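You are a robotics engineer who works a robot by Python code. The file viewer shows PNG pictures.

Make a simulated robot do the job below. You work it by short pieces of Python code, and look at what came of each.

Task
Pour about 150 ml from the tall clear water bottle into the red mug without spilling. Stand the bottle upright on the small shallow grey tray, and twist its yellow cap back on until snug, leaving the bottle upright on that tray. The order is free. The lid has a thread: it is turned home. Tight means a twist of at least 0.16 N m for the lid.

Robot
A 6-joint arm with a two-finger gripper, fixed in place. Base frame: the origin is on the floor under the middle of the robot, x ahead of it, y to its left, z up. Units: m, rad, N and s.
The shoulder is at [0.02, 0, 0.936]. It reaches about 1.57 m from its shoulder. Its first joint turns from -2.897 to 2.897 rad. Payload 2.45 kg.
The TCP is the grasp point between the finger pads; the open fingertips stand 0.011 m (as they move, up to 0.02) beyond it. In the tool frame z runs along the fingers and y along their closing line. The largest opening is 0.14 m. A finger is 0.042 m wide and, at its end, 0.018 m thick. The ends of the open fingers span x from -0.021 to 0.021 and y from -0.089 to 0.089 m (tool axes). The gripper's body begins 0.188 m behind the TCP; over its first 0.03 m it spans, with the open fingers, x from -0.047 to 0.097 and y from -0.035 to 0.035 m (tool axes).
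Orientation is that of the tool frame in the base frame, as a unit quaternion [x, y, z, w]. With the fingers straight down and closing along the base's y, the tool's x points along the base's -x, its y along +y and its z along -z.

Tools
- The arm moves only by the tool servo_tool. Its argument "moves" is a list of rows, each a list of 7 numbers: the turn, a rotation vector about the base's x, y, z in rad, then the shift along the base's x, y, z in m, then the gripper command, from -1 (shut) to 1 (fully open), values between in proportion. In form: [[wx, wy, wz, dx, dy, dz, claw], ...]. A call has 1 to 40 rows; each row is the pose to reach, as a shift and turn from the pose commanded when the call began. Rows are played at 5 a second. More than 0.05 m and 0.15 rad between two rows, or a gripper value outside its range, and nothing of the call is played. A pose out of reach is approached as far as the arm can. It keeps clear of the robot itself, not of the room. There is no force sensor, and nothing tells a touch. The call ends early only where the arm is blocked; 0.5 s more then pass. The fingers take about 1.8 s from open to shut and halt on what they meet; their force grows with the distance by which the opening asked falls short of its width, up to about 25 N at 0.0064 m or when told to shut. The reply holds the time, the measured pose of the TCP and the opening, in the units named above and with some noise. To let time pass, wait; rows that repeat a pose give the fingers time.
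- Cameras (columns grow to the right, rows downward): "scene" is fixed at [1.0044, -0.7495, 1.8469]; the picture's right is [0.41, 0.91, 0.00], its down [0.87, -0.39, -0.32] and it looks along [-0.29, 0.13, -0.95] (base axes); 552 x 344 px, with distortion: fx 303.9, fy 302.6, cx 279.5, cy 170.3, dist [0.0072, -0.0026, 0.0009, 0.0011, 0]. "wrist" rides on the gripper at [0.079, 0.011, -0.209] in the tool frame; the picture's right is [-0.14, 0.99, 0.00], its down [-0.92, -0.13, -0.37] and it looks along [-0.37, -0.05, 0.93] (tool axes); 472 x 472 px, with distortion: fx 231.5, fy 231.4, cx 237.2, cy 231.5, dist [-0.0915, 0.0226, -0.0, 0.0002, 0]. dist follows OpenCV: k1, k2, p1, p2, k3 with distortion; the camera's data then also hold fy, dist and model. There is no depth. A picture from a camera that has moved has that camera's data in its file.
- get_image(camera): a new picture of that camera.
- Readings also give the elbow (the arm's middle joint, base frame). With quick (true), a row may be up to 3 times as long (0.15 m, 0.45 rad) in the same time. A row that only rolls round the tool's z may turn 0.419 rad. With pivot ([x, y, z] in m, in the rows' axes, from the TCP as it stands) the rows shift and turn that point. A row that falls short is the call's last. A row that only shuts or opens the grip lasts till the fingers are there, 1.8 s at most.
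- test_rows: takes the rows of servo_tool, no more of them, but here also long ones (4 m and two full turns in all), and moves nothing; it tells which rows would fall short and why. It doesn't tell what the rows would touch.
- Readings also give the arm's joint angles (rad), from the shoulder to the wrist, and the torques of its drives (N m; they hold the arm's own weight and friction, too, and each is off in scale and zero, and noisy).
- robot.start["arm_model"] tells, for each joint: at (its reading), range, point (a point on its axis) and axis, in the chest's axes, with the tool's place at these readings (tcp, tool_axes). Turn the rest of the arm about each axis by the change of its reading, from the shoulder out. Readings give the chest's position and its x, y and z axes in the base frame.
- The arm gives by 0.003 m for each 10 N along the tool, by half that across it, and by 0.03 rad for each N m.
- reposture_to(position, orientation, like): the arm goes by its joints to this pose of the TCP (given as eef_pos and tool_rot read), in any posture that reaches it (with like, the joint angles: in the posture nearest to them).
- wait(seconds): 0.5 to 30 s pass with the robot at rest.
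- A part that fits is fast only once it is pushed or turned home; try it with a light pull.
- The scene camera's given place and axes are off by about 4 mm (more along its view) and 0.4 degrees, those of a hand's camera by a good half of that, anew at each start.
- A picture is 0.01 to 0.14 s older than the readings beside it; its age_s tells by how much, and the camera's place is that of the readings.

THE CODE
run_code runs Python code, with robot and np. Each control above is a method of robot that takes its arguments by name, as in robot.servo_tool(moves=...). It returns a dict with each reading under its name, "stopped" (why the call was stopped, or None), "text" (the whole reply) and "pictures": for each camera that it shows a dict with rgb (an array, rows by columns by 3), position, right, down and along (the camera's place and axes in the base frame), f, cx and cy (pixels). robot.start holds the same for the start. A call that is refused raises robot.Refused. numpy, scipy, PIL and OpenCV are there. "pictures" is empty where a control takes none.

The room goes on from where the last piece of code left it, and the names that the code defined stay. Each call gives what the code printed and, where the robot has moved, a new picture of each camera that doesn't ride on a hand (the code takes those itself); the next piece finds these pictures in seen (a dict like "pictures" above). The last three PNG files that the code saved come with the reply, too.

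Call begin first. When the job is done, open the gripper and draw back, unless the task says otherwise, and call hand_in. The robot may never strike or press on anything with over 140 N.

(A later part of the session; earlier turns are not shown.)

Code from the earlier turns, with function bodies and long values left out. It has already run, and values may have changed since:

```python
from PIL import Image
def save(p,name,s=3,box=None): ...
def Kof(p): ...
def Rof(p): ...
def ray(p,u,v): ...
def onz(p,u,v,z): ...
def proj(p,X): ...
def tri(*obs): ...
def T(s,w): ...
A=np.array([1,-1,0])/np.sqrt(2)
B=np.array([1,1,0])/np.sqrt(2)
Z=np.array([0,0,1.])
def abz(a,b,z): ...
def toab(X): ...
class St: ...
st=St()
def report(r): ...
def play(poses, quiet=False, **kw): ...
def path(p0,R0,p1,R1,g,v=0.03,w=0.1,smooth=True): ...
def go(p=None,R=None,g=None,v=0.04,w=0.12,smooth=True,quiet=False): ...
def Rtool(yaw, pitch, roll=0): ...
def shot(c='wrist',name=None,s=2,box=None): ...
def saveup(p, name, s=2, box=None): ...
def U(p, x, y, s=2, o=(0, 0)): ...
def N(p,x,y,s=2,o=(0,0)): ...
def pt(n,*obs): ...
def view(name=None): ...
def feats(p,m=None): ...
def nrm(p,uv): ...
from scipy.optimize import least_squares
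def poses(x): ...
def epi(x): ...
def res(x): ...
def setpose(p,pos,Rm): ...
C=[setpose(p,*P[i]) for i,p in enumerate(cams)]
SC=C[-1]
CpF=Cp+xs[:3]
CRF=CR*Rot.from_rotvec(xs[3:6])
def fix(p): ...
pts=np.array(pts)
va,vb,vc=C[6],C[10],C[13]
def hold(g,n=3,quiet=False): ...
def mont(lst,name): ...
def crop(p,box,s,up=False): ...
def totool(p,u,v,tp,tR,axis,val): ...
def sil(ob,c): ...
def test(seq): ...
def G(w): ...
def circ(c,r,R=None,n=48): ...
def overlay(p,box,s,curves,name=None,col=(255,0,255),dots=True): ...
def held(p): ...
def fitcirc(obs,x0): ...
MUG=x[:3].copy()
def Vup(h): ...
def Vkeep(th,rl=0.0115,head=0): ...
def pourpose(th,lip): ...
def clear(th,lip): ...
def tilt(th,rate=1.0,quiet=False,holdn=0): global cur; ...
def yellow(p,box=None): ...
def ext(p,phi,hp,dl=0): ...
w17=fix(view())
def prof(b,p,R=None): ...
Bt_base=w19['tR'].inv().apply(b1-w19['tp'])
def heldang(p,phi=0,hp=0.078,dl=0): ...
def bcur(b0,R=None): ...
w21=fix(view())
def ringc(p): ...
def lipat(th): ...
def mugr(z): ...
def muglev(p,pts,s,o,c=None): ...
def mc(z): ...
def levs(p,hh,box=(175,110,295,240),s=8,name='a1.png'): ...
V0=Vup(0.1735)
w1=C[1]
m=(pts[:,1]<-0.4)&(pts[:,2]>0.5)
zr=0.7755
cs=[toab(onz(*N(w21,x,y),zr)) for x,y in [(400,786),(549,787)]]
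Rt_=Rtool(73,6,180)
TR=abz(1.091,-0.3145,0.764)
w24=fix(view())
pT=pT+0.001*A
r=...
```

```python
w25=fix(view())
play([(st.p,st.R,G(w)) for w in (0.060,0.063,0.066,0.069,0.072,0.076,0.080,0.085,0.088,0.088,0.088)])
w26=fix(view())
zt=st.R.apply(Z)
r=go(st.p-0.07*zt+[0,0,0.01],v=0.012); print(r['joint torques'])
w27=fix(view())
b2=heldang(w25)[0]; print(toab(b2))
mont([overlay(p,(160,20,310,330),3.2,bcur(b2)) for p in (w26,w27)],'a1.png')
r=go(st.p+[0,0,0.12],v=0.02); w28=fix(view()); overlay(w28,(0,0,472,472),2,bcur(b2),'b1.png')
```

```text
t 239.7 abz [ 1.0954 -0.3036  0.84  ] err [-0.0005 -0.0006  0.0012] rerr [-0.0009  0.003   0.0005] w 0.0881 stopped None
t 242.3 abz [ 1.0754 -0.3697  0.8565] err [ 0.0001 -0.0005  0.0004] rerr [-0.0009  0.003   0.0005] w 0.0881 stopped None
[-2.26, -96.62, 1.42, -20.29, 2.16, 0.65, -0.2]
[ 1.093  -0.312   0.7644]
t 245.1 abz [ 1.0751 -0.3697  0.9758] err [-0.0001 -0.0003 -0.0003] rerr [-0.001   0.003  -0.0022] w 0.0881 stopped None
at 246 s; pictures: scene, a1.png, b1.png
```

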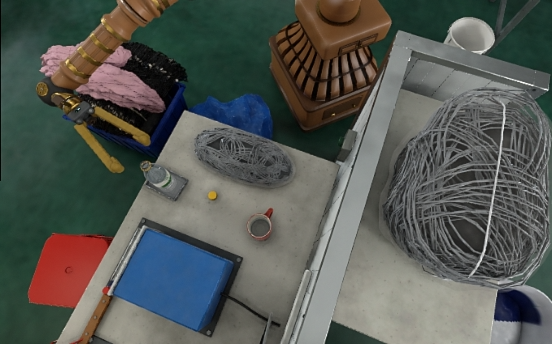

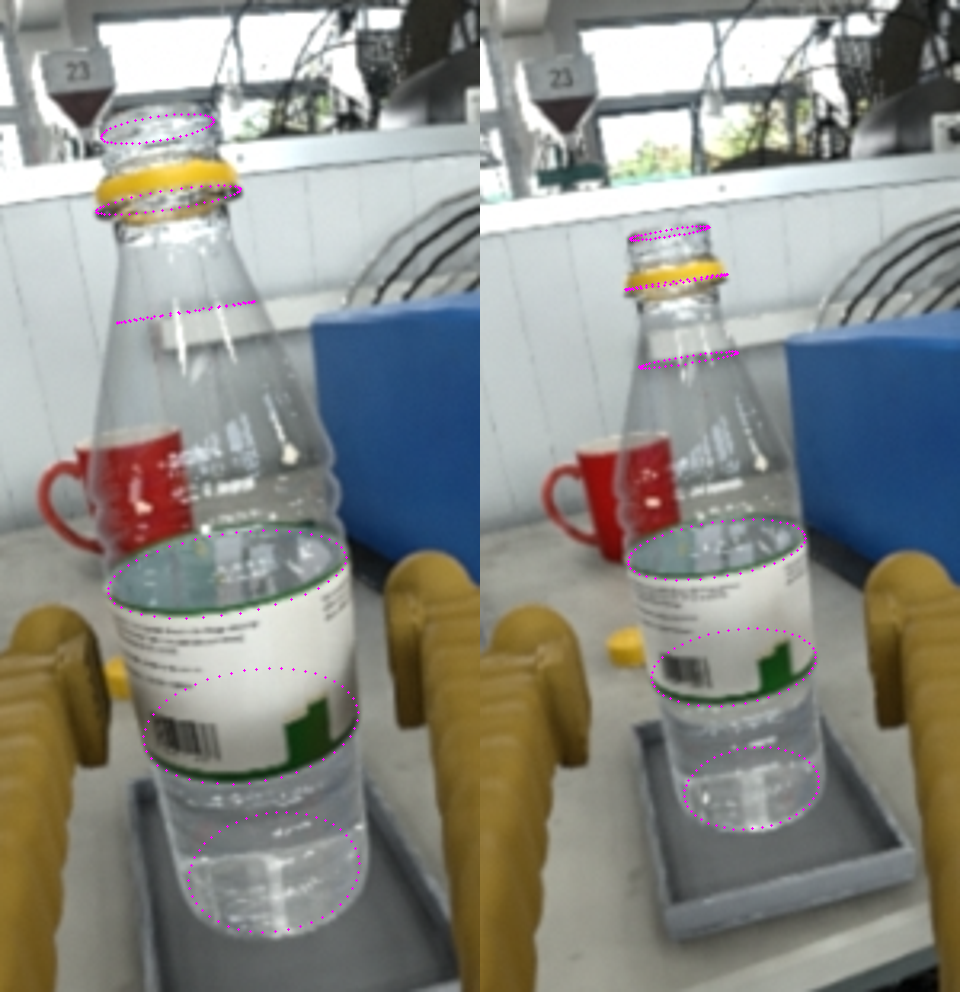

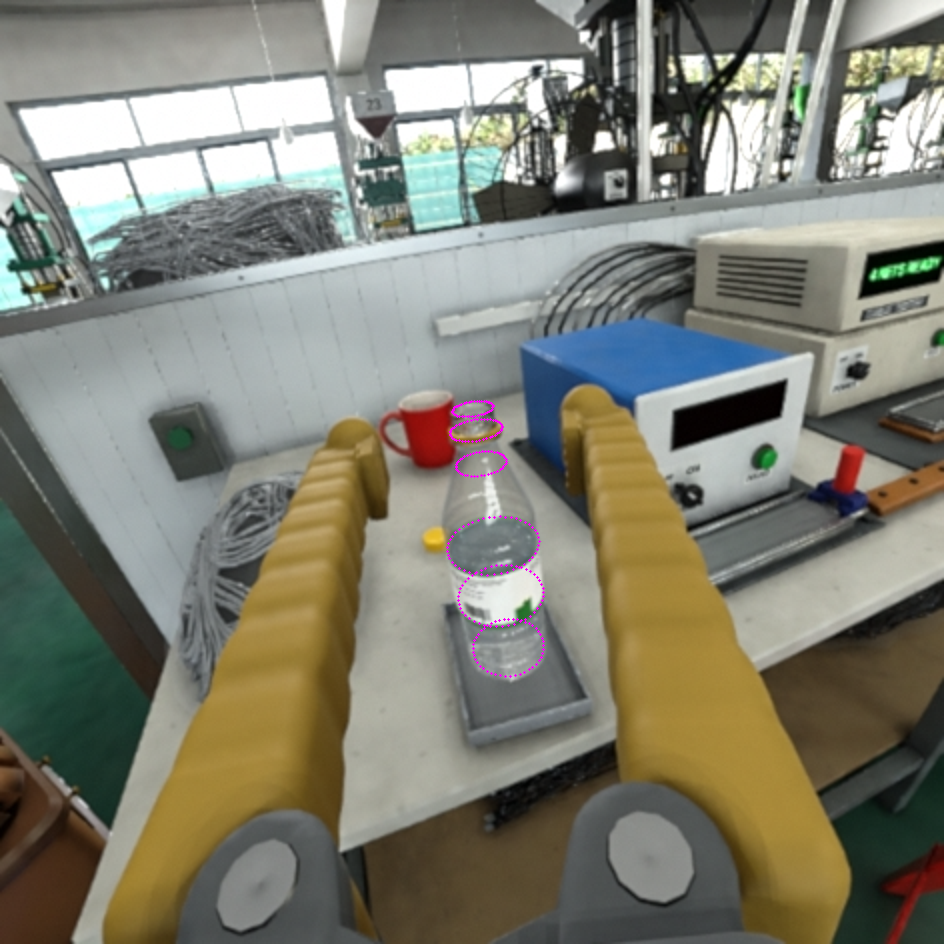

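```python
go(st.p+[0,0,0.11],v=0.03,quiet=True)
go(abz(1.12,-0.10,1.06),Rtool(90,60,180),g=G(0.12),quiet=True)
go(abz(1.125,0.02,0.90),Rtool(90,62,180),v=0.03,quiet=True)
m1=fix(view()); overlay(m1,(170,130,300,260),7,[circ(MUG,0.0372),mc(0.80),mc(0.81)],'a1.png')
go(abz(1.122,0.05,0.92),Rtool(-90,90),g=G(0.13),quiet=True)
m2=fix(view()); crop(m2,(160,140,320,300),6).save('b1.png'); crop(m2,(0,0,472,472),2).save('c1.png')
```

```text
at 256 s; pictures: scene, a1.png, b1.png, c1.png
```

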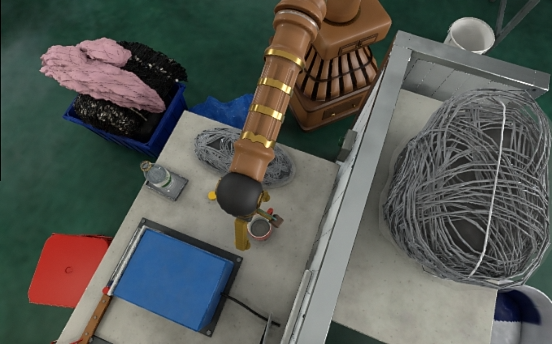

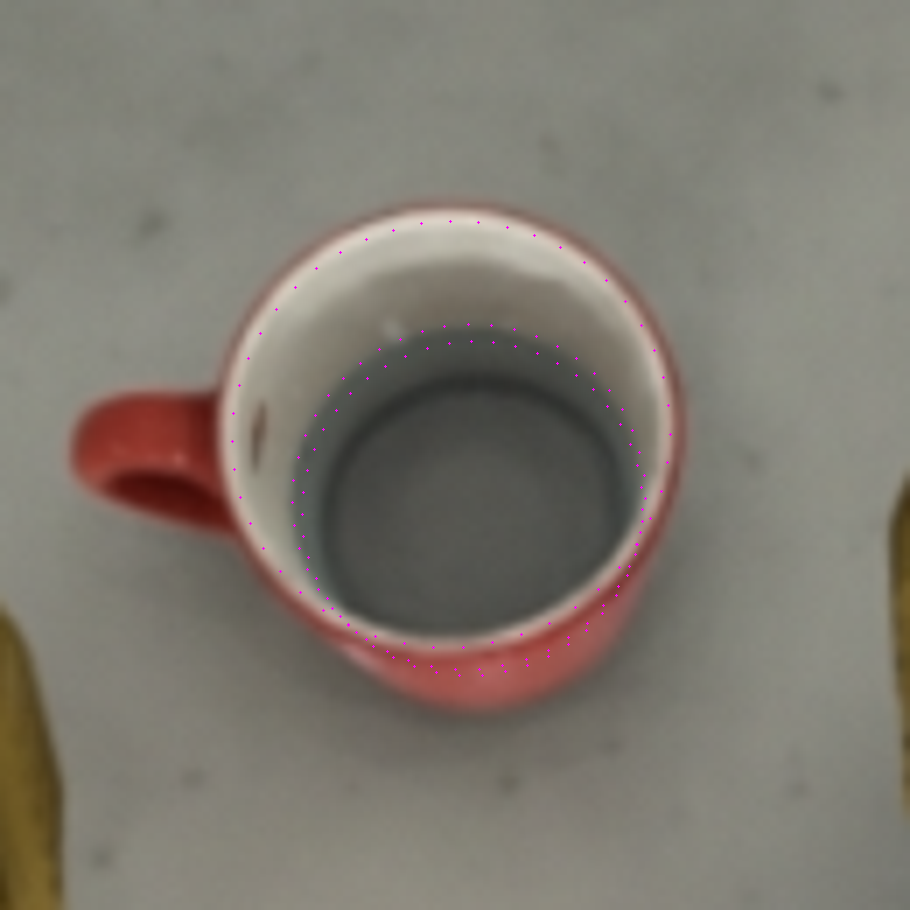

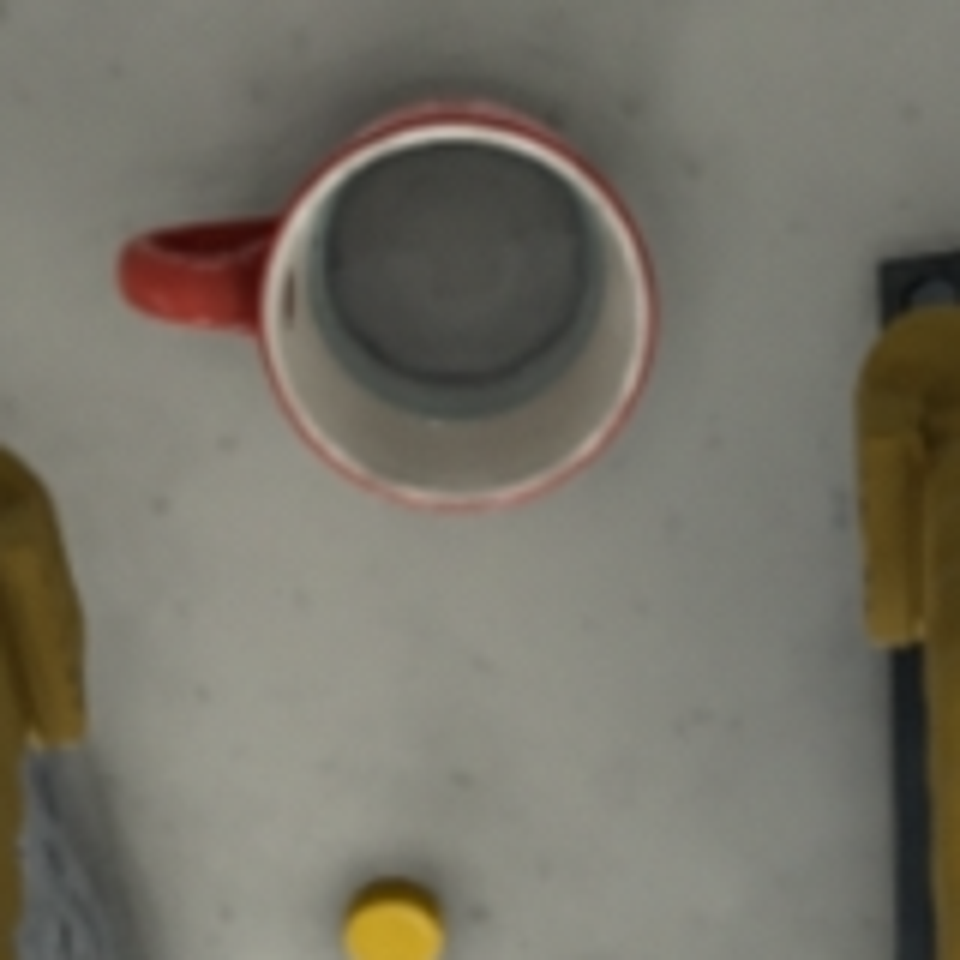

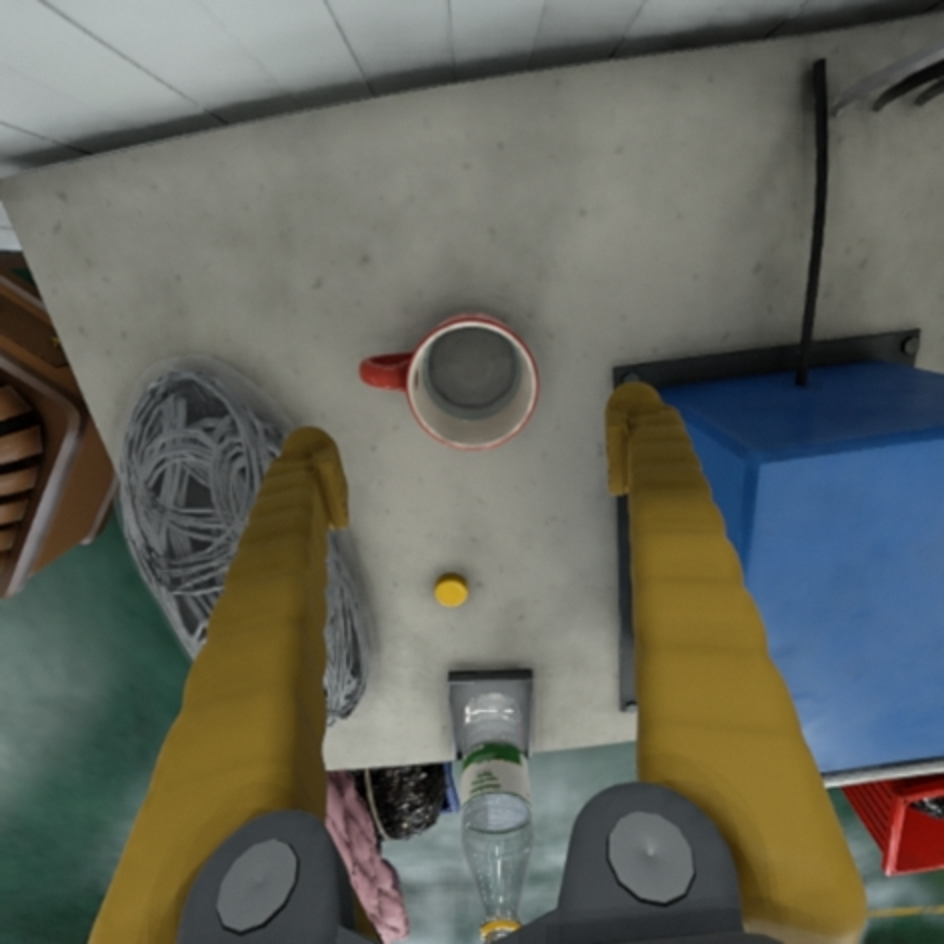

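```python
go(abz(1.10,-0.05,1.06),g=G(0.075),quiet=True)
go(abz(1.093,-0.312,1.06),Rtool(-150,90),quiet=True)
go(abz(1.093,-0.312,1.0),v=0.015,quiet=True)
NV=[]
for yaw in (-150,-90,-30,30,90,140):
    go(R=Rtool(yaw,90),w=0.14,quiet=True); p=fix(view()); NV.append(p); print(yaw,p['q'],toab(p['tp']))
def grid(ims,n,name):
    w,h=ims[0].size; im=Image.new('RGB',(w*n,h*((len(ims)+n-1)//n)))
    for i,q in enumerate(ims): im.paste(q,((i%n)*w,(i//n)*h))
    im.save(name)
grid([overlay(p,(210,190,265,245),6,bcur(b2)[:2]) for p in NV],3,'a1.png')
```

```text
-150 [1.079, 0.895, 0.0, 0.791, 0.002, 1.461, 2.321] [ 1.0928 -0.3094  1.0006]
-90 [1.079, 0.894, 0.0, 0.796, -0.002, 1.456, 1.276] [ 1.0928 -0.31    0.9999]
-30 [1.079, 0.892, 0.0, 0.798, -0.002, 1.45, 0.23] [ 1.0938 -0.3116  1.0002]
30 [1.079, 0.894, 0.0, 0.796, 0.0, 1.452, -0.813] [ 1.095  -0.3108  0.9997]
90 [1.079, 0.895, 0.0, 0.794, 0.002, 1.456, -1.864] [ 1.0943 -0.3107  0.9997]
140 [1.08, 0.894, 0.0, 0.794, 0.003, 1.456, -2.735] [ 1.0939 -0.3102  1.0014]
at 279 s; pictures: scene, a1.png
```

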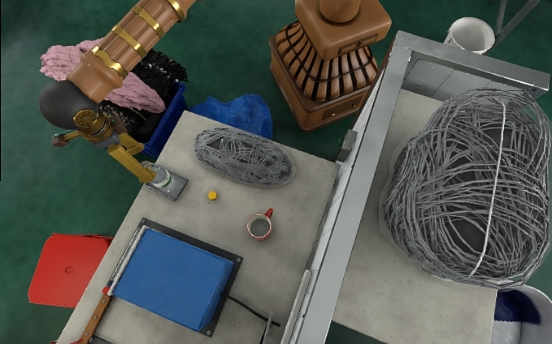

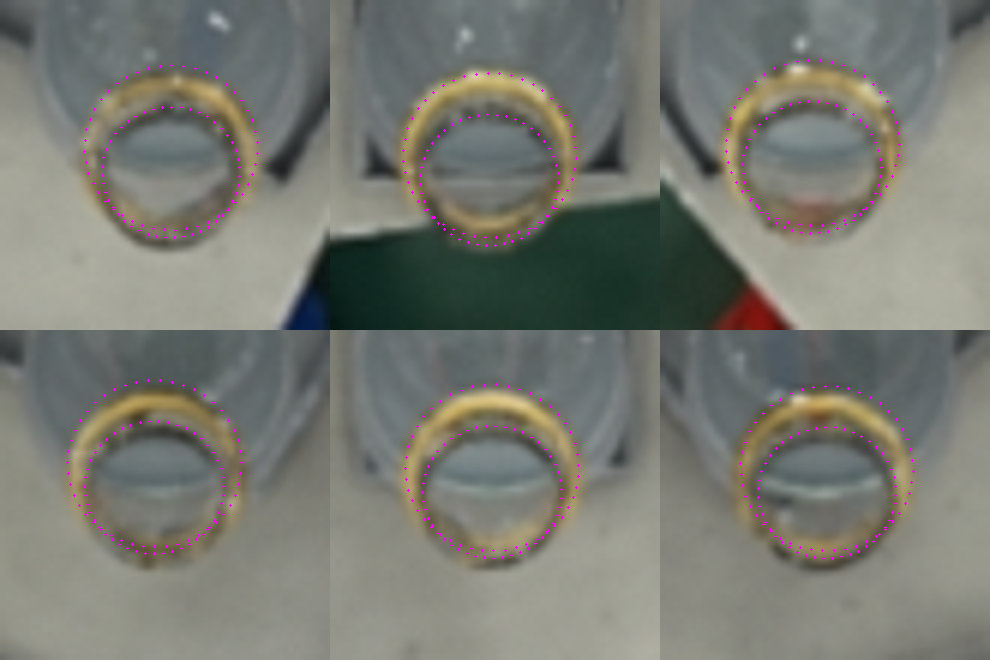

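```python
from scipy import ndimage as ndi
def toolcam(p):
    return setpose(p,CpF,CRF.as_matrix())
def samp(img,uv): return ndi.map_coordinates(img,[uv[:,1],uv[:,0]],order=1)
def yel(p):
    f=p['rgb'].astype(float); return (f[...,0]+f[...,1])/2-f[...,2]
def fitring(p,zt,r=0.0148,c0=(0,0)):
    tc=toolcam(p); Y=ndi.gaussian_filter(yel(p),0.6); best=None
    for x in np.arange(-0.005,0.005,0.0002)+c0[0]:
        for y in np.arange(-0.005,0.005,0.0002)+c0[1]:
            s=samp(Y,proj(tc,circ(np.array([x,y,zt]),r,None,60))).mean()
            if best is None or s>best[0]: best=(s,x,y)
    return best
F=np.array([fitring(p,1.0-0.9635)[1:] for p in NV]); print(F*1000)
rows=[];rhs=[]
for p,f in zip(NV,F):
    Rm=p['cR'].inv().as_matrix()[:2]
    rows.append(np.c_[Rm@A,Rm@B,np.eye(2)]); rhs.append(f)
x=np.linalg.lstsq(np.vstack(rows),np.concatenate(rhs),rcond=None)[0]; print('neck offset a,b ; const tool x,y',x*1000,(np.vstack(rows)@x-np.concatenate(rhs))*1000)
```

```text
[[-2.   2.2]
 [-1.4 -0. ]
 [-0.2 -1.2]
 [ 0.6 -0. ]
 [ 0.6  0.8]
 [-0.   1. ]]
neck offset a,b ; const tool x,y [-0.4995 -1.2034 -0.437   0.4748] [ 0.5287 -0.9328 -0.2404 -0.0247 -0.4061  0.3829 -0.0027 -0.3176  0.1664  0.1744 -0.0461  0.7178]
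at 279 s; pictures: none, as the robot has not moved
```

```python
NECK=abz(1.0925,-0.3132,0.976)
go(st.p+[0,0,0.04],v=0.02,quiet=True)
go(abz(1.075,-0.14,1.04),g=G(0.055),quiet=True)
go(abz(1.075,-0.14,0.81),Rtool(20,90),v=0.03,quiet=True)
CV=[]
for yaw in (-40,50,140):
    go(R=Rtool(yaw,90),w=0.14,quiet=True); p=fix(view()); CV.append(p); print(yaw,p['q'],toab(p['tp']))
cap0=abz(1.075,-0.14,0.761)
grid([overlay(p,(210,180,265,235),6,[circ(cap0,0.015),circ(cap0+0.014*Z,0.015)]) for p in CV]+[overlay(w17,(170,290,225,345),6,[circ(cap0,0.015),circ(cap0+0.014*Z,0.015)]),overlay(w27,(185,205,225,245),8,[circ(cap0,0.015),circ(cap0+0.014*Z,0.015)]),overlay(w21,(180,280,235,335),6,[circ(cap0,0.015),circ(cap0+0.014*Z,0.015)])],3,'a1.png')
```

```text
-40 [0.929, 0.869, 0.0, 1.203, -0.002, 1.068, 0.555] [ 1.0757 -0.1396  0.8103]
50 [0.929, 0.869, 0.0, 1.203, -0.002, 1.068, -1.011] [ 1.0759 -0.1364  0.8115]
140 [0.93, 0.869, 0.0, 1.203, 0.002, 1.068, -2.59] [ 1.0744 -0.1383  0.8108]
at 299 s; pictures: scene, a1.png
```

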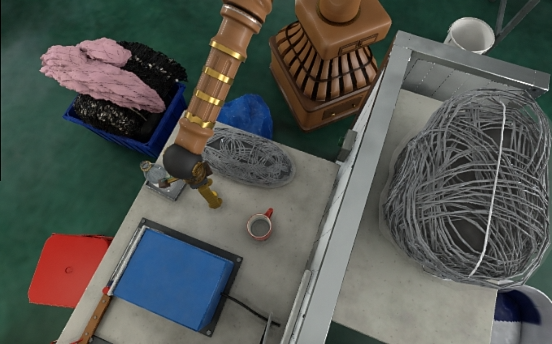

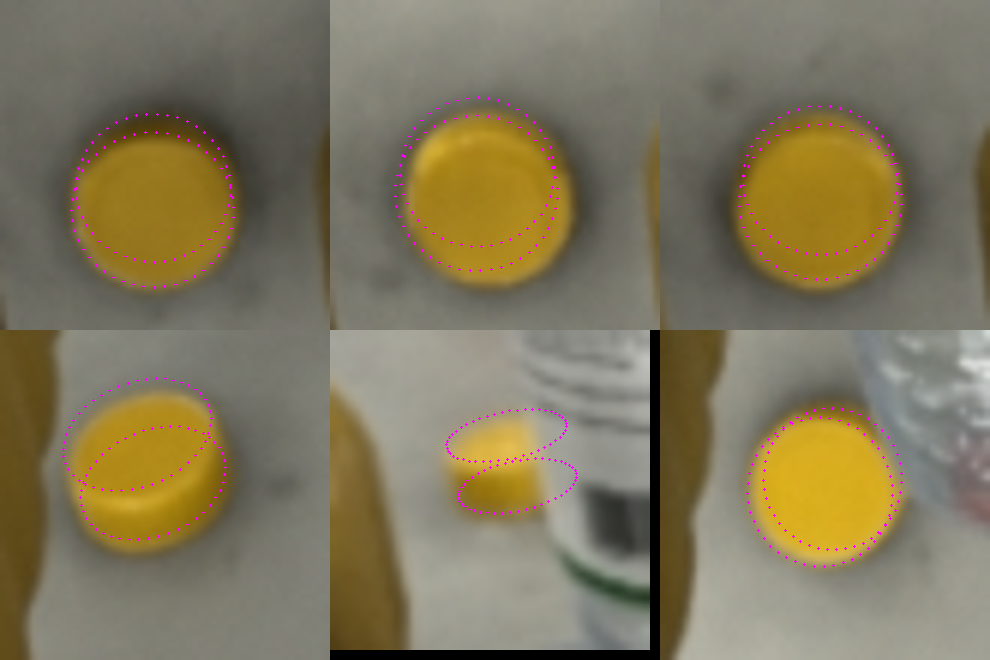

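```python
def capmask(p,box=(195,165,285,255)):
    f=p['rgb'].astype(float); s=(f[...,0]-f[...,2])/(f[...,0]+5)
    return s
def fitcap(p,zt,h=0.0135,c0=(0,0),r0=0.0152,arc=None):
    tc=toolcam(p); S=ndi.gaussian_filter(capmask(p),0.5)
    t=np.linspace(0,2*np.pi,48,endpoint=False)
    # radial edge search round the predicted centre
    cuv=proj(tc,[c0[0],c0[1],zt+h/2])[0]; E=[]
    for a in t:
        rr=np.arange(6,24,0.1); uv=cuv+rr[:,None]*[np.cos(a),np.sin(a)]; v=samp(S,uv)
        i=np.nonzero(v<0.45)[0]
        if len(i) and i[0]>0: E.append(uv[i[0]])
    E=np.array(E)
    def f(x):
        out=[]
        for u,v in E:
            o,d=ray(tc,u,v); zz=np.linspace(zt+0.0005,zt+h,8); X=o+d*((zz-o[2])/d[2])[:,None]
            out.append(np.hypot(X[:,0]-x[0],X[:,1]-x[1]).min()-x[2])
        return np.array(out)
    s=least_squares(f,[c0[0],c0[1],r0],loss='soft_l1',f_scale=0.0003,x_scale=0.001); return s.x,np.std(s.fun)
rows=[];rhs=[]
for p in CV:
    x,e=fitcap(p,0.81-0.7745); print(x*1000,e*1000); Rm=p['cR'].inv().as_matrix()[:2]
    rows.append(np.c_[Rm@A,Rm@B,np.eye(2)]); rhs.append(x[:2])
x=np.linalg.lstsq(np.vstack(rows),np.concatenate(rhs),rcond=None)[0]; print(x*1000,(np.vstack(rows)@x-np.concatenate(rhs))*1000)
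CAP=abz(1.075+x[0],-0.14+x[1],0)
r=go(CAP+0.790*Z,g=G(0.042),v=0.008); print(r['joint torques'])
for z in (0.786,0.784,0.783,0.782,0.781,0.780,0.779,0.778):
    r=go(CAP+z*Z,quiet=True); print(z,r['eef_pos'][2],r['joint torques'])
    if r['joint torques'][3]>-20.6: break
p=fix(view()); crop(p,(180,170,300,270),8).save('a1.png')
```

```text
[-0.0267 -0.0469 15.4532] 0.2671084330207872
[ 0.4593  0.5651 15.707 ] 0.3192756226967094
[-0.0197  0.0126 15.7574] 0.24227292731022923
[-0.2014 -0.0176  0.09    0.1293] [ 0.2596  0.0333 -0.2264 -0.2929 -0.0333  0.2596]
t 300.5 abz [ 1.0737 -0.1398  0.7902] err [-0.0006  0.0009  0.0002] rerr [-0.0014 -0.0015  0.0047] w 0.0416 stopped None
[-3.05, -84.08, 1.23, -20.92, 0.76, -0.12, -0.13]
0.786 0.7851 [-1.69, -85.22, 0.84, -20.42, 0.81, 0.0, -0.17]
at 302 s; pictures: scene, a1.png
```

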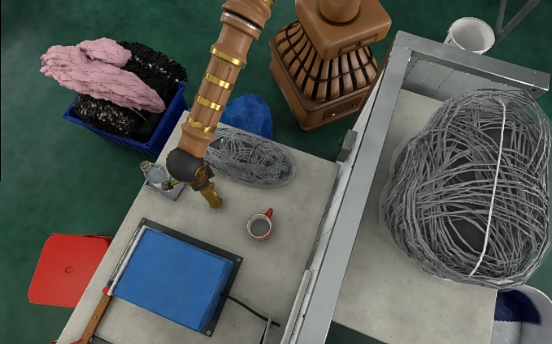

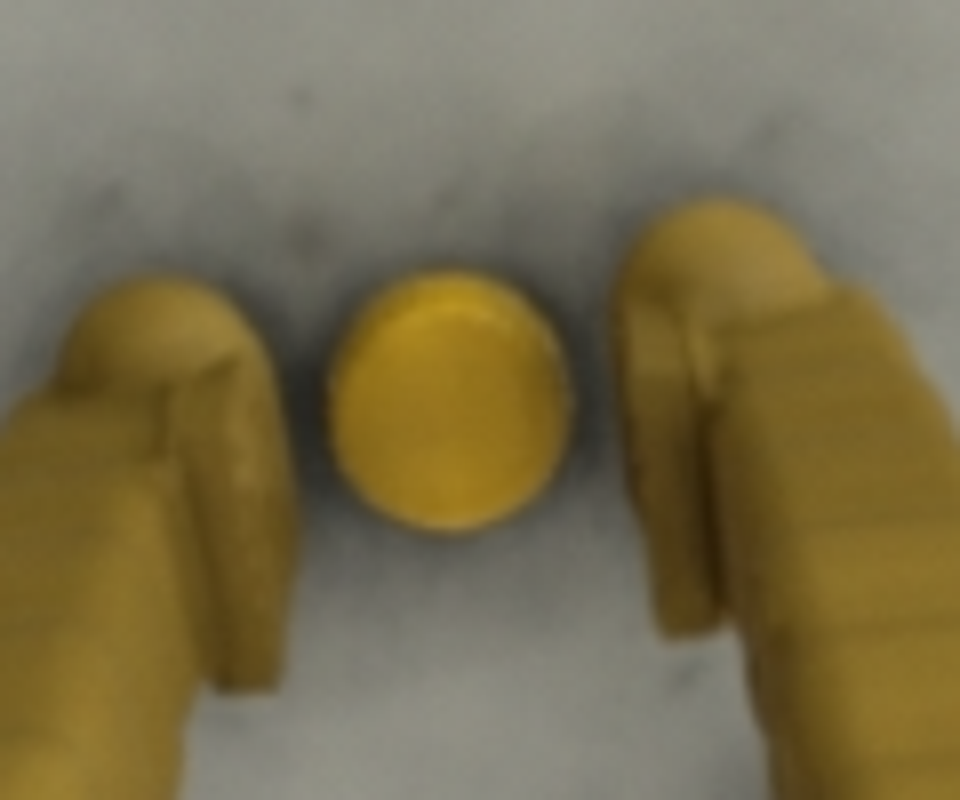

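```python
for z in (0.784,0.783,0.782,0.781,0.780,0.779,0.778):
    r=go(CAP+z*Z,quiet=True); print(z,r['eef_pos'][2],r['joint torques'])
    if r['joint torques'][1]>-81.5: break
```

```text
0.784 0.7846 [-2.22, -83.83, 0.69, -20.92, 0.71, -0.07, -0.16]
0.783 0.7822 [-2.22, -84.98, 0.76, -20.98, 0.68, -0.05, -0.15]
0.782 0.7814 [-1.57, -85.61, 0.86, -20.9, 0.82, -0.12, -0.22]
0.781 0.7809 [-2.21, -85.54, 0.67, -20.77, 0.63, -0.02, -0.11]
0.78 0.779 [-2.98, -85.39, 1.19, -20.18, 0.68, 0.01, -0.17]
0.779 0.7789 [-1.29, -80.71, 0.74, -17.66, 0.34, 0.65, -0.1]
at 305 s; pictures: scene
```

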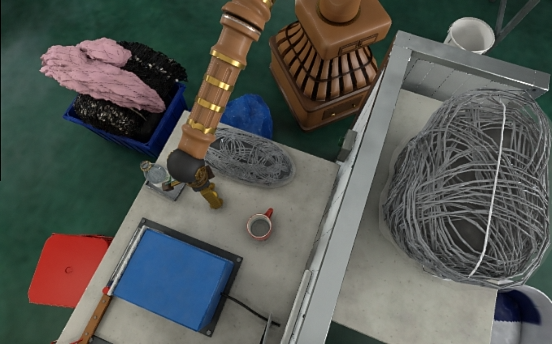

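```python
r=go(CAP+0.783*Z,quiet=True); r=go(CAP+0.7812*Z); print(r['joint torques'])
r=play([(st.p,st.R,G(w)) for w in (0.038,0.034,0.031,0.028,0.025,0.022,0.02,0.02,0.02)]); print(r['joint torques'])
c1=fix(view())
r=go(CAP+0.83*Z,v=0.01); print(r['joint torques'])
c2=fix(view())
mont([crop(p,(205,185,275,265),7) for p in (c1,c2)],'a1.png')
```

```text
t 305.7 abz [ 1.0751 -0.1397  0.7801] err [ 0.0004  0.     -0.0011] rerr [-0.0028 -0.0001  0.0047] w 0.0418 stopped None
[-2.39, -84.03, 0.71, -20.53, 0.74, -0.09, -0.12]
t 307.9 abz [ 1.0754 -0.1401  0.7805] err [ 0.0004 -0.0005 -0.0007] rerr [-0.0014 -0.0015  0.0047] w 0.0311 stopped None
[-2.11, -84.68, 0.62, -20.01, 0.81, 0.04, -0.18]
t 310.3 abz [ 1.0746 -0.1397  0.8305] err [0.0001 0.0004 0.0005] rerr [-0.0014 -0.0015  0.0047] w 0.0311 stopped None
[-2.26, -83.22, 0.63, -20.65, 0.62, -0.08, -0.08]
at 311 s; pictures: scene, a1.png
```

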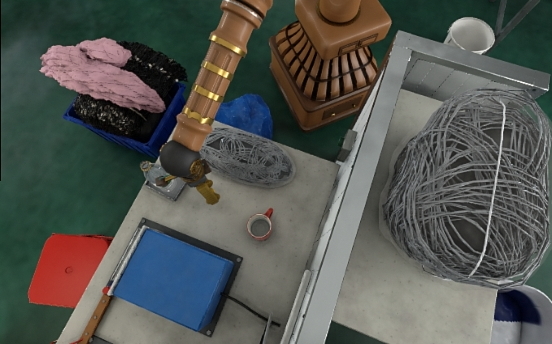

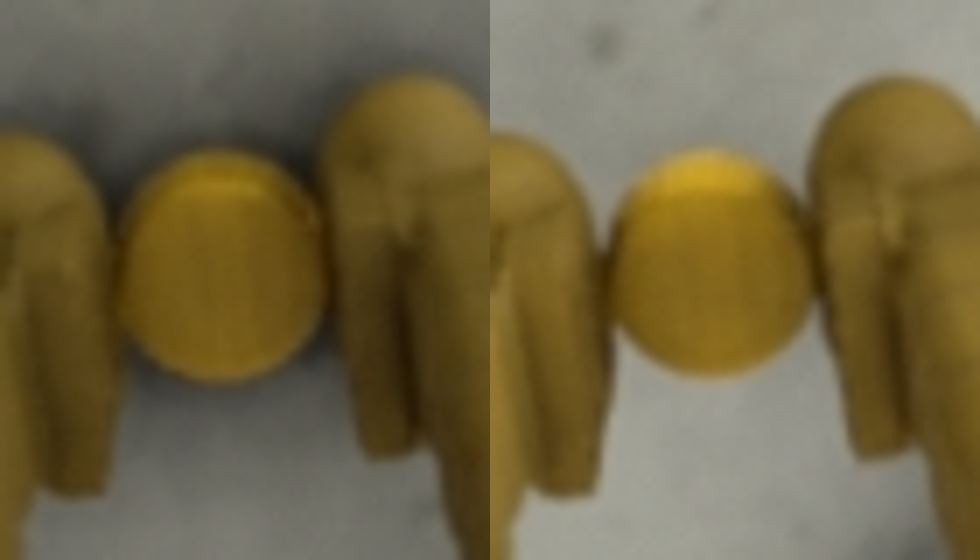

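```python
tc=toolcam(c2)
print(onz(*N(tc,222,148,7,(205,185)),0.020),onz(*N(tc,222,378,7,(205,185)),0.0068),onz(*N(tc,222,188,7,(205,185)),0.0065))
go(CAP+1.03*Z,v=0.04,quiet=True)
go(NECK+0.05*Z,Rtool(145,90),v=0.03,quiet=True)
r=go(NECK+0.032*Z,v=0.006); print(r['text'])
c3=fix(view()); s3=fix(shot('scene'))
overlay(c3,(195,170,285,260),10,[circ(NECK+abz(0.0005,0.0012,-0.0125),0.0162)],'a1.png'); crop(s3,(115,135,185,195),12).save('b1.png')
```

```text
[0.0147 0.0027 0.02  ] [-0.016  -0.0015  0.0068] [0.0126 0.0024 0.0065]
t 316.2 abz [ 1.0919 -0.3142  1.0082] err [-0.0011 -0.0003  0.0002] rerr [ 0.      0.     -0.0032] w 0.0311 stopped None
time: 316.2
eef_pos: [0.5499, -0.9943, 1.0082]
tool_rot: [0.765, -0.644, 0.0, 0.0]
width: 0.0311
joint angles: [1.082, 0.892, 0.0, 0.785, 0.002, 1.464, -2.826]
joint torques: [-2.3, -87.76, 0.79, -22.41, 0.83, -0.08, -0.22]
elbow: [0.289, -0.5065, 1.3389]
joints allow a turn about the tool's z of: [5.76, -0.175]
chest position: [-0.0011, -0.001, 0.9359]
chest axes: [[1.0, 0.0002, -0.0001], [-0.0002, 1.0, 0.0002], [0.0001, -0.0002, 1.0]]
at 317 s; pictures: scene, a1.png, b1.png
```

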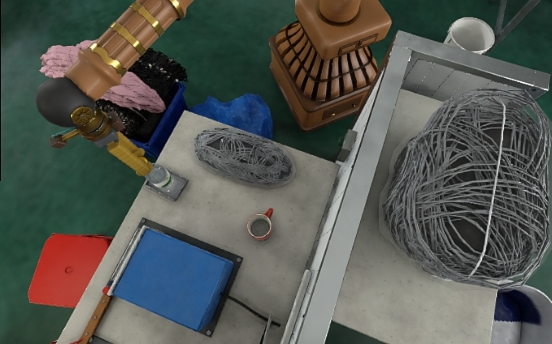

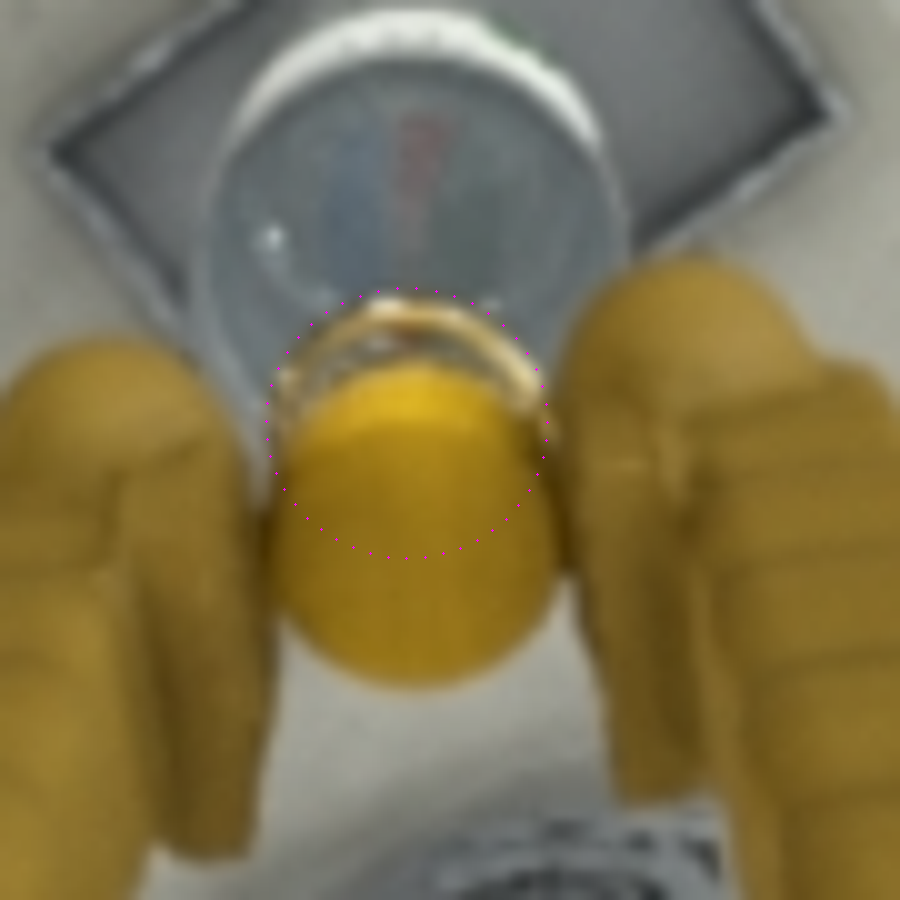

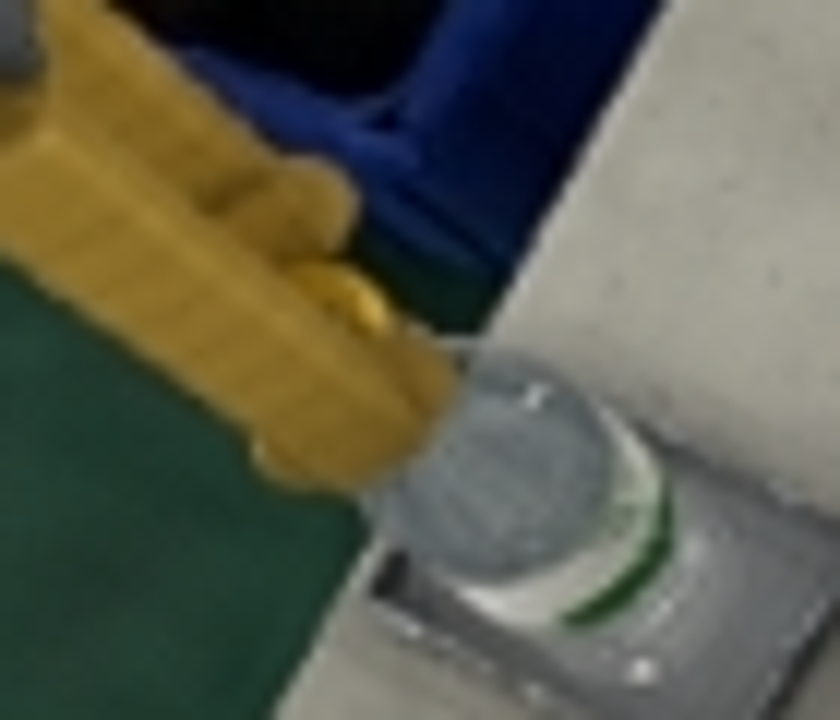

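```python
tc=toolcam(c3)
for x,y in [(410,300),(277,410),(546,410)]: print(onz(*N(tc,x,y,10,(195,170)),0.0445))
def tq(n=5):
    T=[];Pp=[]
    for i in range(n):
        r=robot.wait(seconds=0.5); T.append(r['joint torques']); Pp.append(r['eef_pos'])
    return np.mean(T,0),np.std(T,0),np.mean(Pp,0),r
go(NECK+0.024*Z,v=0.004,quiet=True)
T0,sd,pm,r=tq(10); print(T0,sd,pm-st.p)
def force(T):
    d=np.array(T)-T0
    Fr=None
    # radial/vertical from j2,j4,j6 ; tangential from j1,j5
    J=np.array([[1.115,-0.055],[0.555,0.345],[0,0.32]])
    w=np.array([1/0.7,1/0.3,1/0.07]); s=np.linalg.lstsq(J*w[:,None],d[[1,3,5]]*w,rcond=None)[0]
    return 'Fz %.1f Fr %.1f Ft %.1f Mz %.3f'%(s[0],s[1],d[4]/0.32,d[6]),s[0]
for dz in np.arange(0.021,0.005,-0.001):
    r=go(NECK+dz*Z,quiet=True); s,fz=force(r['joint torques']); print(round(dz,4),round(r['eef_pos'][2],4),s)
    if fz>3: break
c4=fix(view()); crop(c4,(195,170,285,260),10).save('a1.png')
```

```text
[0.0152 0.0019 0.0445]
[ 0.0045 -0.0149  0.0445]
[0.0003 0.0155 0.0445]
[ -2.145 -87.      0.746 -22.493   0.721  -0.018  -0.179] [0.2718 0.2993 0.2029 0.1551 0.0652 0.0473 0.0455] [ 0.0001  0.0004 -0.0008]
0.021 0.9968 Fz 0.2 Fr -0.0 Ft -0.1 Mz -0.051
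0.02 0.9948 Fz 0.0 Fr 0.3 Ft 0.4 Mz 0.019
0.019 0.9952 Fz -0.0 Fr 0.1 Ft -0.1 Mz 0.009
0.018 0.9939 Fz -0.0 Fr 0.0 Ft -0.0 Mz -0.021
0.017 0.9925 Fz -0.8 Fr 0.0 Ft 0.2 Mz 0.039
0.016 0.992 Fz 0.1 Fr 0.1 Ft 0.2 Mz -0.011
0.015 0.9899 Fz -0.2 Fr -0.5 Ft 0.5 Mz 0.009
0.014 0.9898 Fz 1.6 Fr -0.1 Ft 0.5 Mz 0.029
0.013 0.9899 Fz 3.1 Fr 0.1 Ft 0.6 Mz 0.009
at 328 s; pictures: scene, a1.png
```

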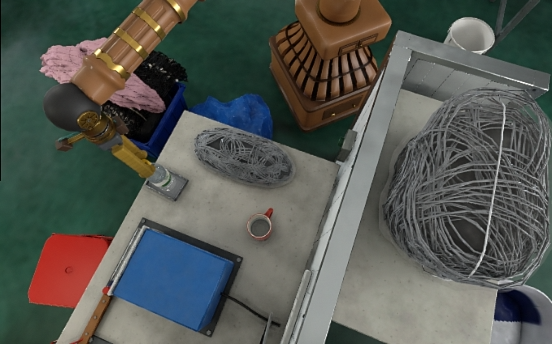

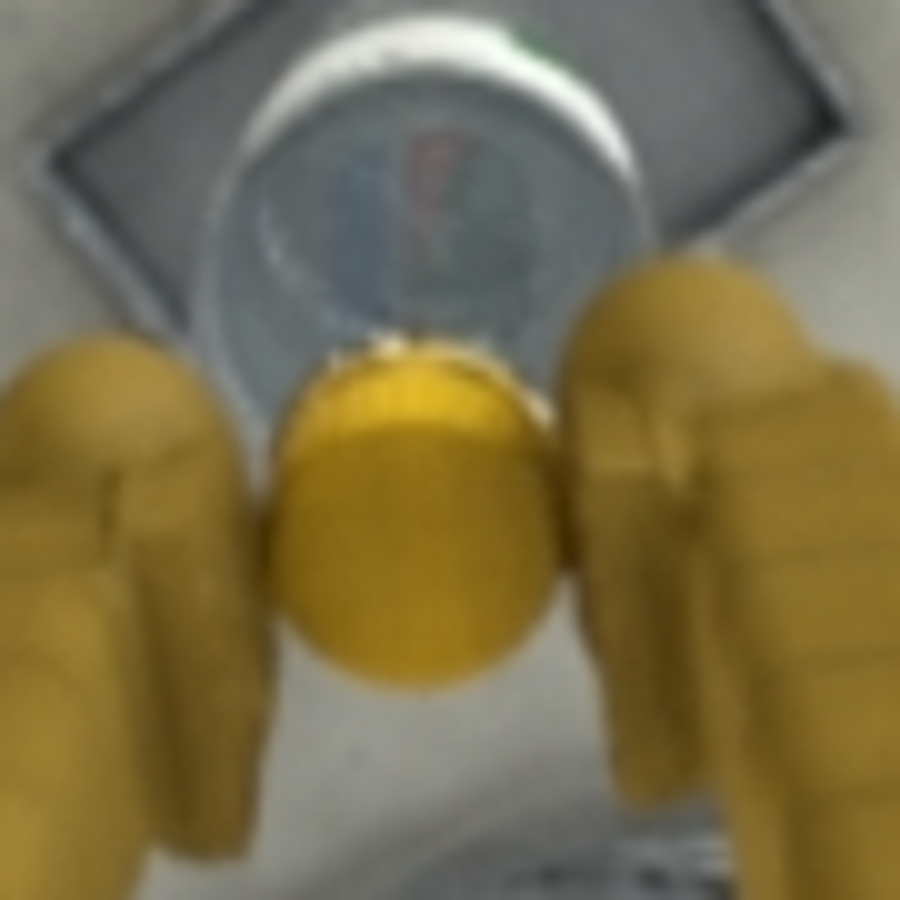

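```python
yaw=145; zc_=st.p[2]; log=[]
def turn(dy,Ft,n=2,gain=0.0003,pitch=0.003,w=0.1):
    global yaw,zc_
    yaw-=dy; zc_-=pitch*dy/360
    p=st.p.copy(); p[2]=zc_
    go(p,Rtool(yaw,90),w=w,quiet=True)
    T,sd,pm,r=tq(n); s,fz=force(T)
    print('yaw',yaw,'zc %.4f z %.4f'%(zc_,pm[2]),s,'q7',r['joint angles'][6],'w',r['width'],'dxy',np.round((pm-st.p)[:2]*1000,1))
    log.append((yaw,fix(shot('scene')),fix(shot())))
    zc_-=np.clip((Ft-fz)*gain,-0.0015,0.0015)
    return T-T0,fz
zc_-=0.001
turn(0,7)
for i in range(5):
    d,fz=turn(30,7)
    if abs(d[6])>0.15: break
grid([crop(s,(135,150,195,205),5.5) for y,s,w in log[-6:]],3,'a1.png'); grid([crop(w,(195,160,285,250),3.6) for y,s,w in log[-6:]],3,'b1.png')
```

```text
yaw 145 zc 0.9880 z 0.9898 Fz 5.4 Fr 0.1 Ft 0.6 Mz -0.036 q7 -2.824 w 0.0312 dxy [ 0.  -0.3]
yaw 115 zc 0.9873 z 0.9895 Fz 6.7 Fr 0.1 Ft 1.0 Mz -0.111 q7 -2.302 w 0.0312 dxy [-0.1 -0.1]
yaw 85 zc 0.9869 z 0.9899 Fz 5.3 Fr -0.2 Ft 0.5 Mz 0.034 q7 -1.782 w 0.0312 dxy [ 0.5 -0.5]
yaw 55 zc 0.9862 z 0.9885 Fz 7.5 Fr 0.1 Ft -0.5 Mz 0.034 q7 -1.255 w 0.0312 dxy [ 0.6 -0.4]
yaw 25 zc 0.9861 z 0.9891 Fz 8.2 Fr -0.6 Ft -0.0 Mz 0.009 q7 -0.731 w 0.0312 dxy [ 0.4 -0.2]
yaw -5 zc 0.9862 z 0.9888 Fz 7.0 Fr -0.2 Ft -0.3 Mz -0.046 q7 -0.206 w 0.0312 dxy [0.5 0.1]
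at 343 s; pictures: scene, a1.png, b1.png
```

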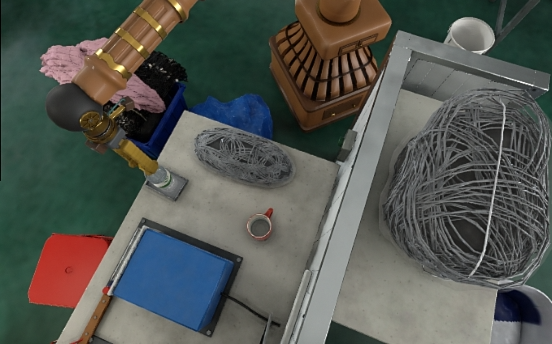

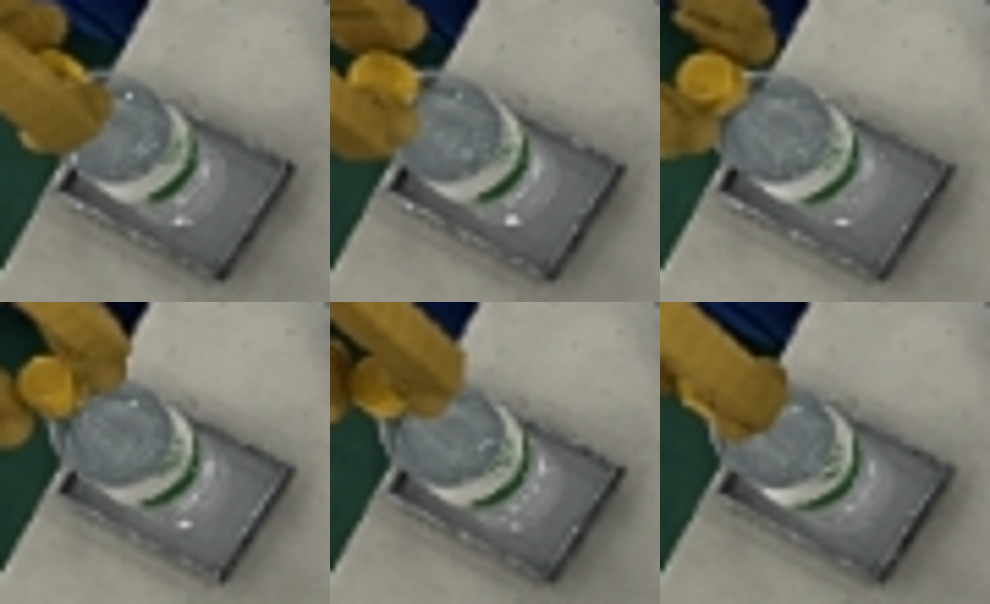

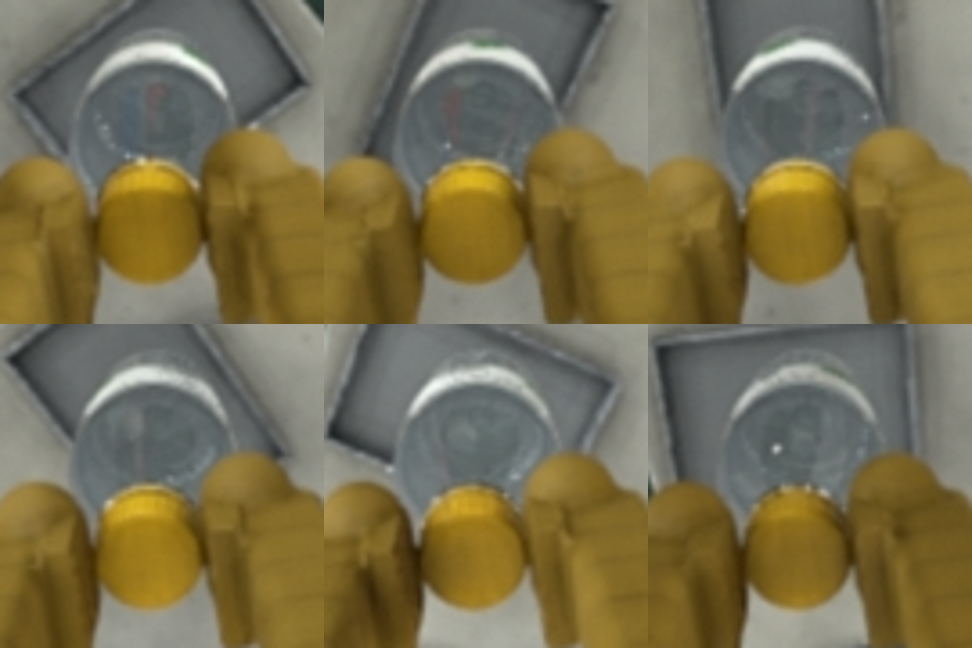

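```python
zc_-=0.0012
for i in range(7):
    d,fz=turn(24,12,n=4)
    if abs(d[6])>0.12: break
grid([crop(s,(135,150,195,205),4) for y,s,w in log[-8:]],4,'a1.png'); grid([crop(w,(195,160,285,250),2.7) for y,s,w in log[-8:]],4,'b1.png')
```

```text
yaw -29 zc 0.9848 z 0.9887 Fz 10.7 Fr -0.9 Ft -0.7 Mz 0.019 q7 0.211 w 0.0312 dxy [ 1.  -0.4]
yaw -53 zc 0.9842 z 0.9885 Fz 10.4 Fr -0.9 Ft -0.4 Mz 0.059 q7 0.634 w 0.0312 dxy [1.2 0.9]
yaw -77 zc 0.9835 z 0.9887 Fz 10.7 Fr -0.6 Ft -0.8 Mz 0.002 q7 1.051 w 0.0312 dxy [-0.2 -0.4]
yaw -101 zc 0.9829 z 0.9873 Fz 12.4 Fr -0.3 Ft -0.5 Mz 0.054 q7 1.468 w 0.0312 dxy [1.3 0.9]
yaw -125 zc 0.9829 z 0.9870 Fz 13.4 Fr -0.3 Ft -1.4 Mz 0.024 q7 1.881 w 0.0312 dxy [1.6 0.4]
yaw -149 zc 0.9831 z 0.9875 Fz 12.3 Fr 1.3 Ft 1.4 Mz 0.054 q7 2.304 w 0.0312 dxy [-0.7 -0.7]
yaw -173 zc 0.9830 z 0.9877 Fz 10.7 Fr -0.8 Ft 1.5 Mz 0.029 q7 2.723 w 0.0312 dxy [ 0.5 -0.4]
at 369 s; pictures: scene, a1.png, b1.png
```

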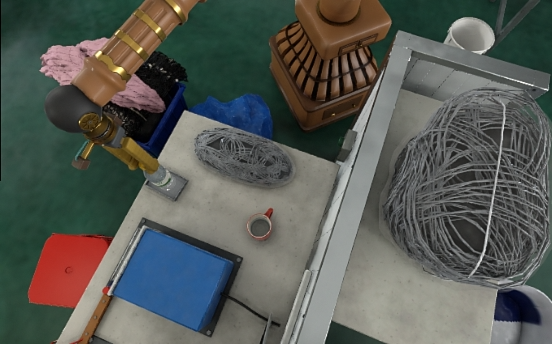

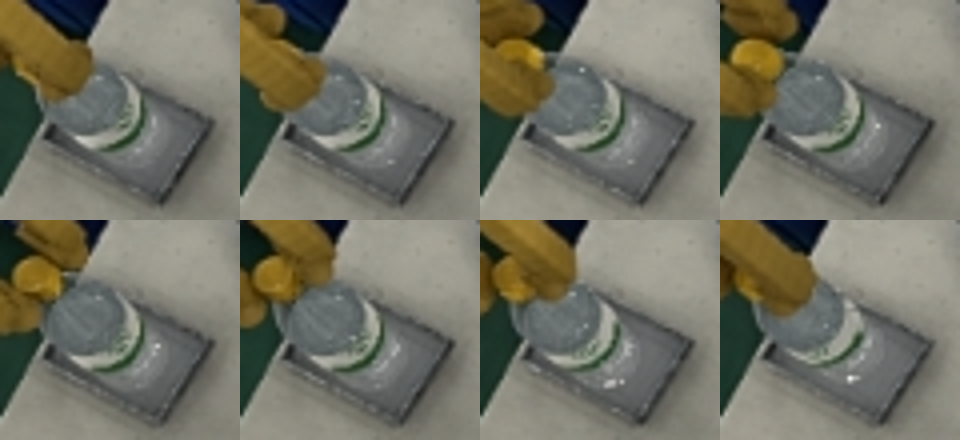

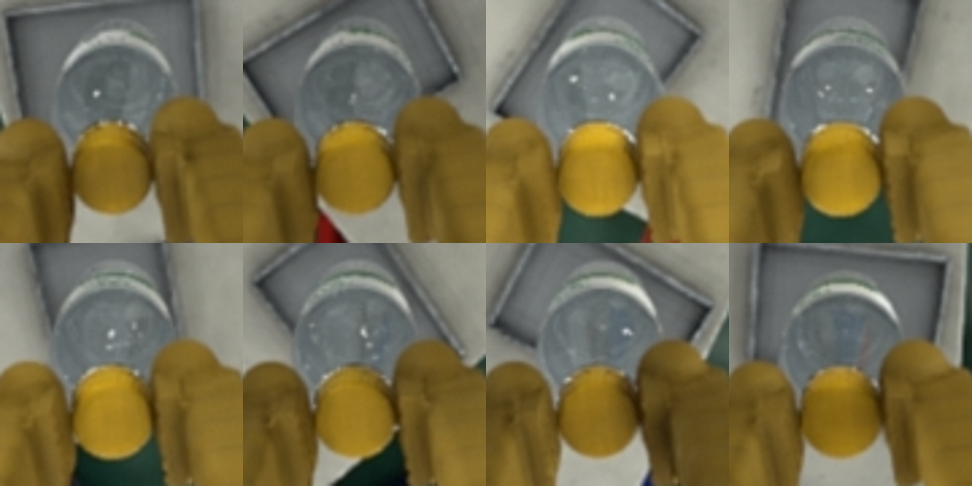

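```python
def micro(n,dy,waits=0):
    global yaw
    out=[]
    for i in range(n):
        yaw-=dy; p=st.p.copy(); p[2]=zc_
        r=play([(p,Rtool(yaw,90),st.g)],quiet=True); out.append(r['joint torques']+[r['joint angles'][6]-(2.723-np.radians(yaw+173)),r['eef_pos'][2]])
    out=np.array(out); print('Mz',np.round(out[:,6]-T0[6],2),'mean %.3f'%(out[:,6].mean()-T0[6]),force(out[:,:7].mean(0))[0],'lag %.4f z %.4f'%tuple(out[:,7:].mean(0)),'q7',r['joint angles'][6],r['time'])
    return out
T,sd,pm,r=tq(8); print(force(T))
o=micro(8,1.5)
T,sd,pm,r=tq(8); print(force(T))
```

```text
('Fz 9.7 Fr -0.8 Ft 1.4 Mz 0.003', np.float64(9.682934873521337))
Mz [-0.18  0.02 -0.07 -0.02  0.02 -0.03 -0.07 -0.01] mean -0.044 Fz 10.6 Fr -1.5 Ft 0.2 Mz -0.043 lag -0.0041 z 0.9874 q7 2.93 376.8
('Fz 10.6 Fr -1.3 Ft -0.3 Mz 0.000', np.float64(10.562365521174014))
at 381 s; pictures: scene
```

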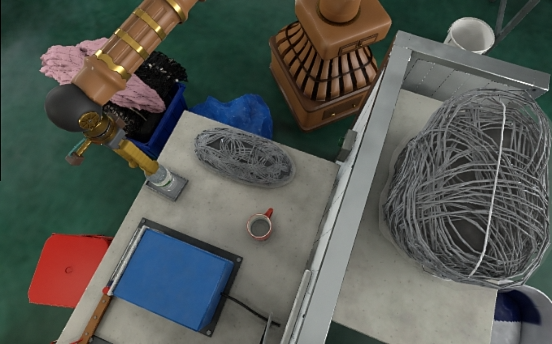

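```python
p=st.p.copy(); p[2]=0.9872; go(p,v=0.002,quiet=True); T,sd,pm,r=tq(2); print(force(T))
play([(st.p,st.R,G(w)) for w in (0.026,0.029,0.032,0.035,0.04,0.046,0.05,0.05,0.05)])
e0=fix(view())
go(st.p+[0,0,0.04],v=0.01,quiet=True)
go(R=Rtool(-105,90),quiet=True)
go(abz(1.078,-0.36,1.02),Rtool(75,50,180),g=G(0.08),quiet=True)
go(abz(1.078,-0.365,0.90),Rtool(73,6,180),v=0.02,quiet=True)
e1=fix(view()); overlay(e1,(160,100,310,360),4,bcur(b2)[:2]+bcur(b2)[3:],'a1.png'); crop(e1,(190,110,260,170),14).save('b1.png')
```

```text
('Fz -1.3 Fr -0.4 Ft -0.5 Mz -0.021', np.float64(-1.3207757292922764))
t 386.2 abz [ 1.0928 -0.314   0.9867] err [-0.0003 -0.0008 -0.0005] rerr [ 0.0028 -0.0035  0.0035] w 0.0502 stopped None
at 398 s; pictures: scene, a1.png, b1.png
```

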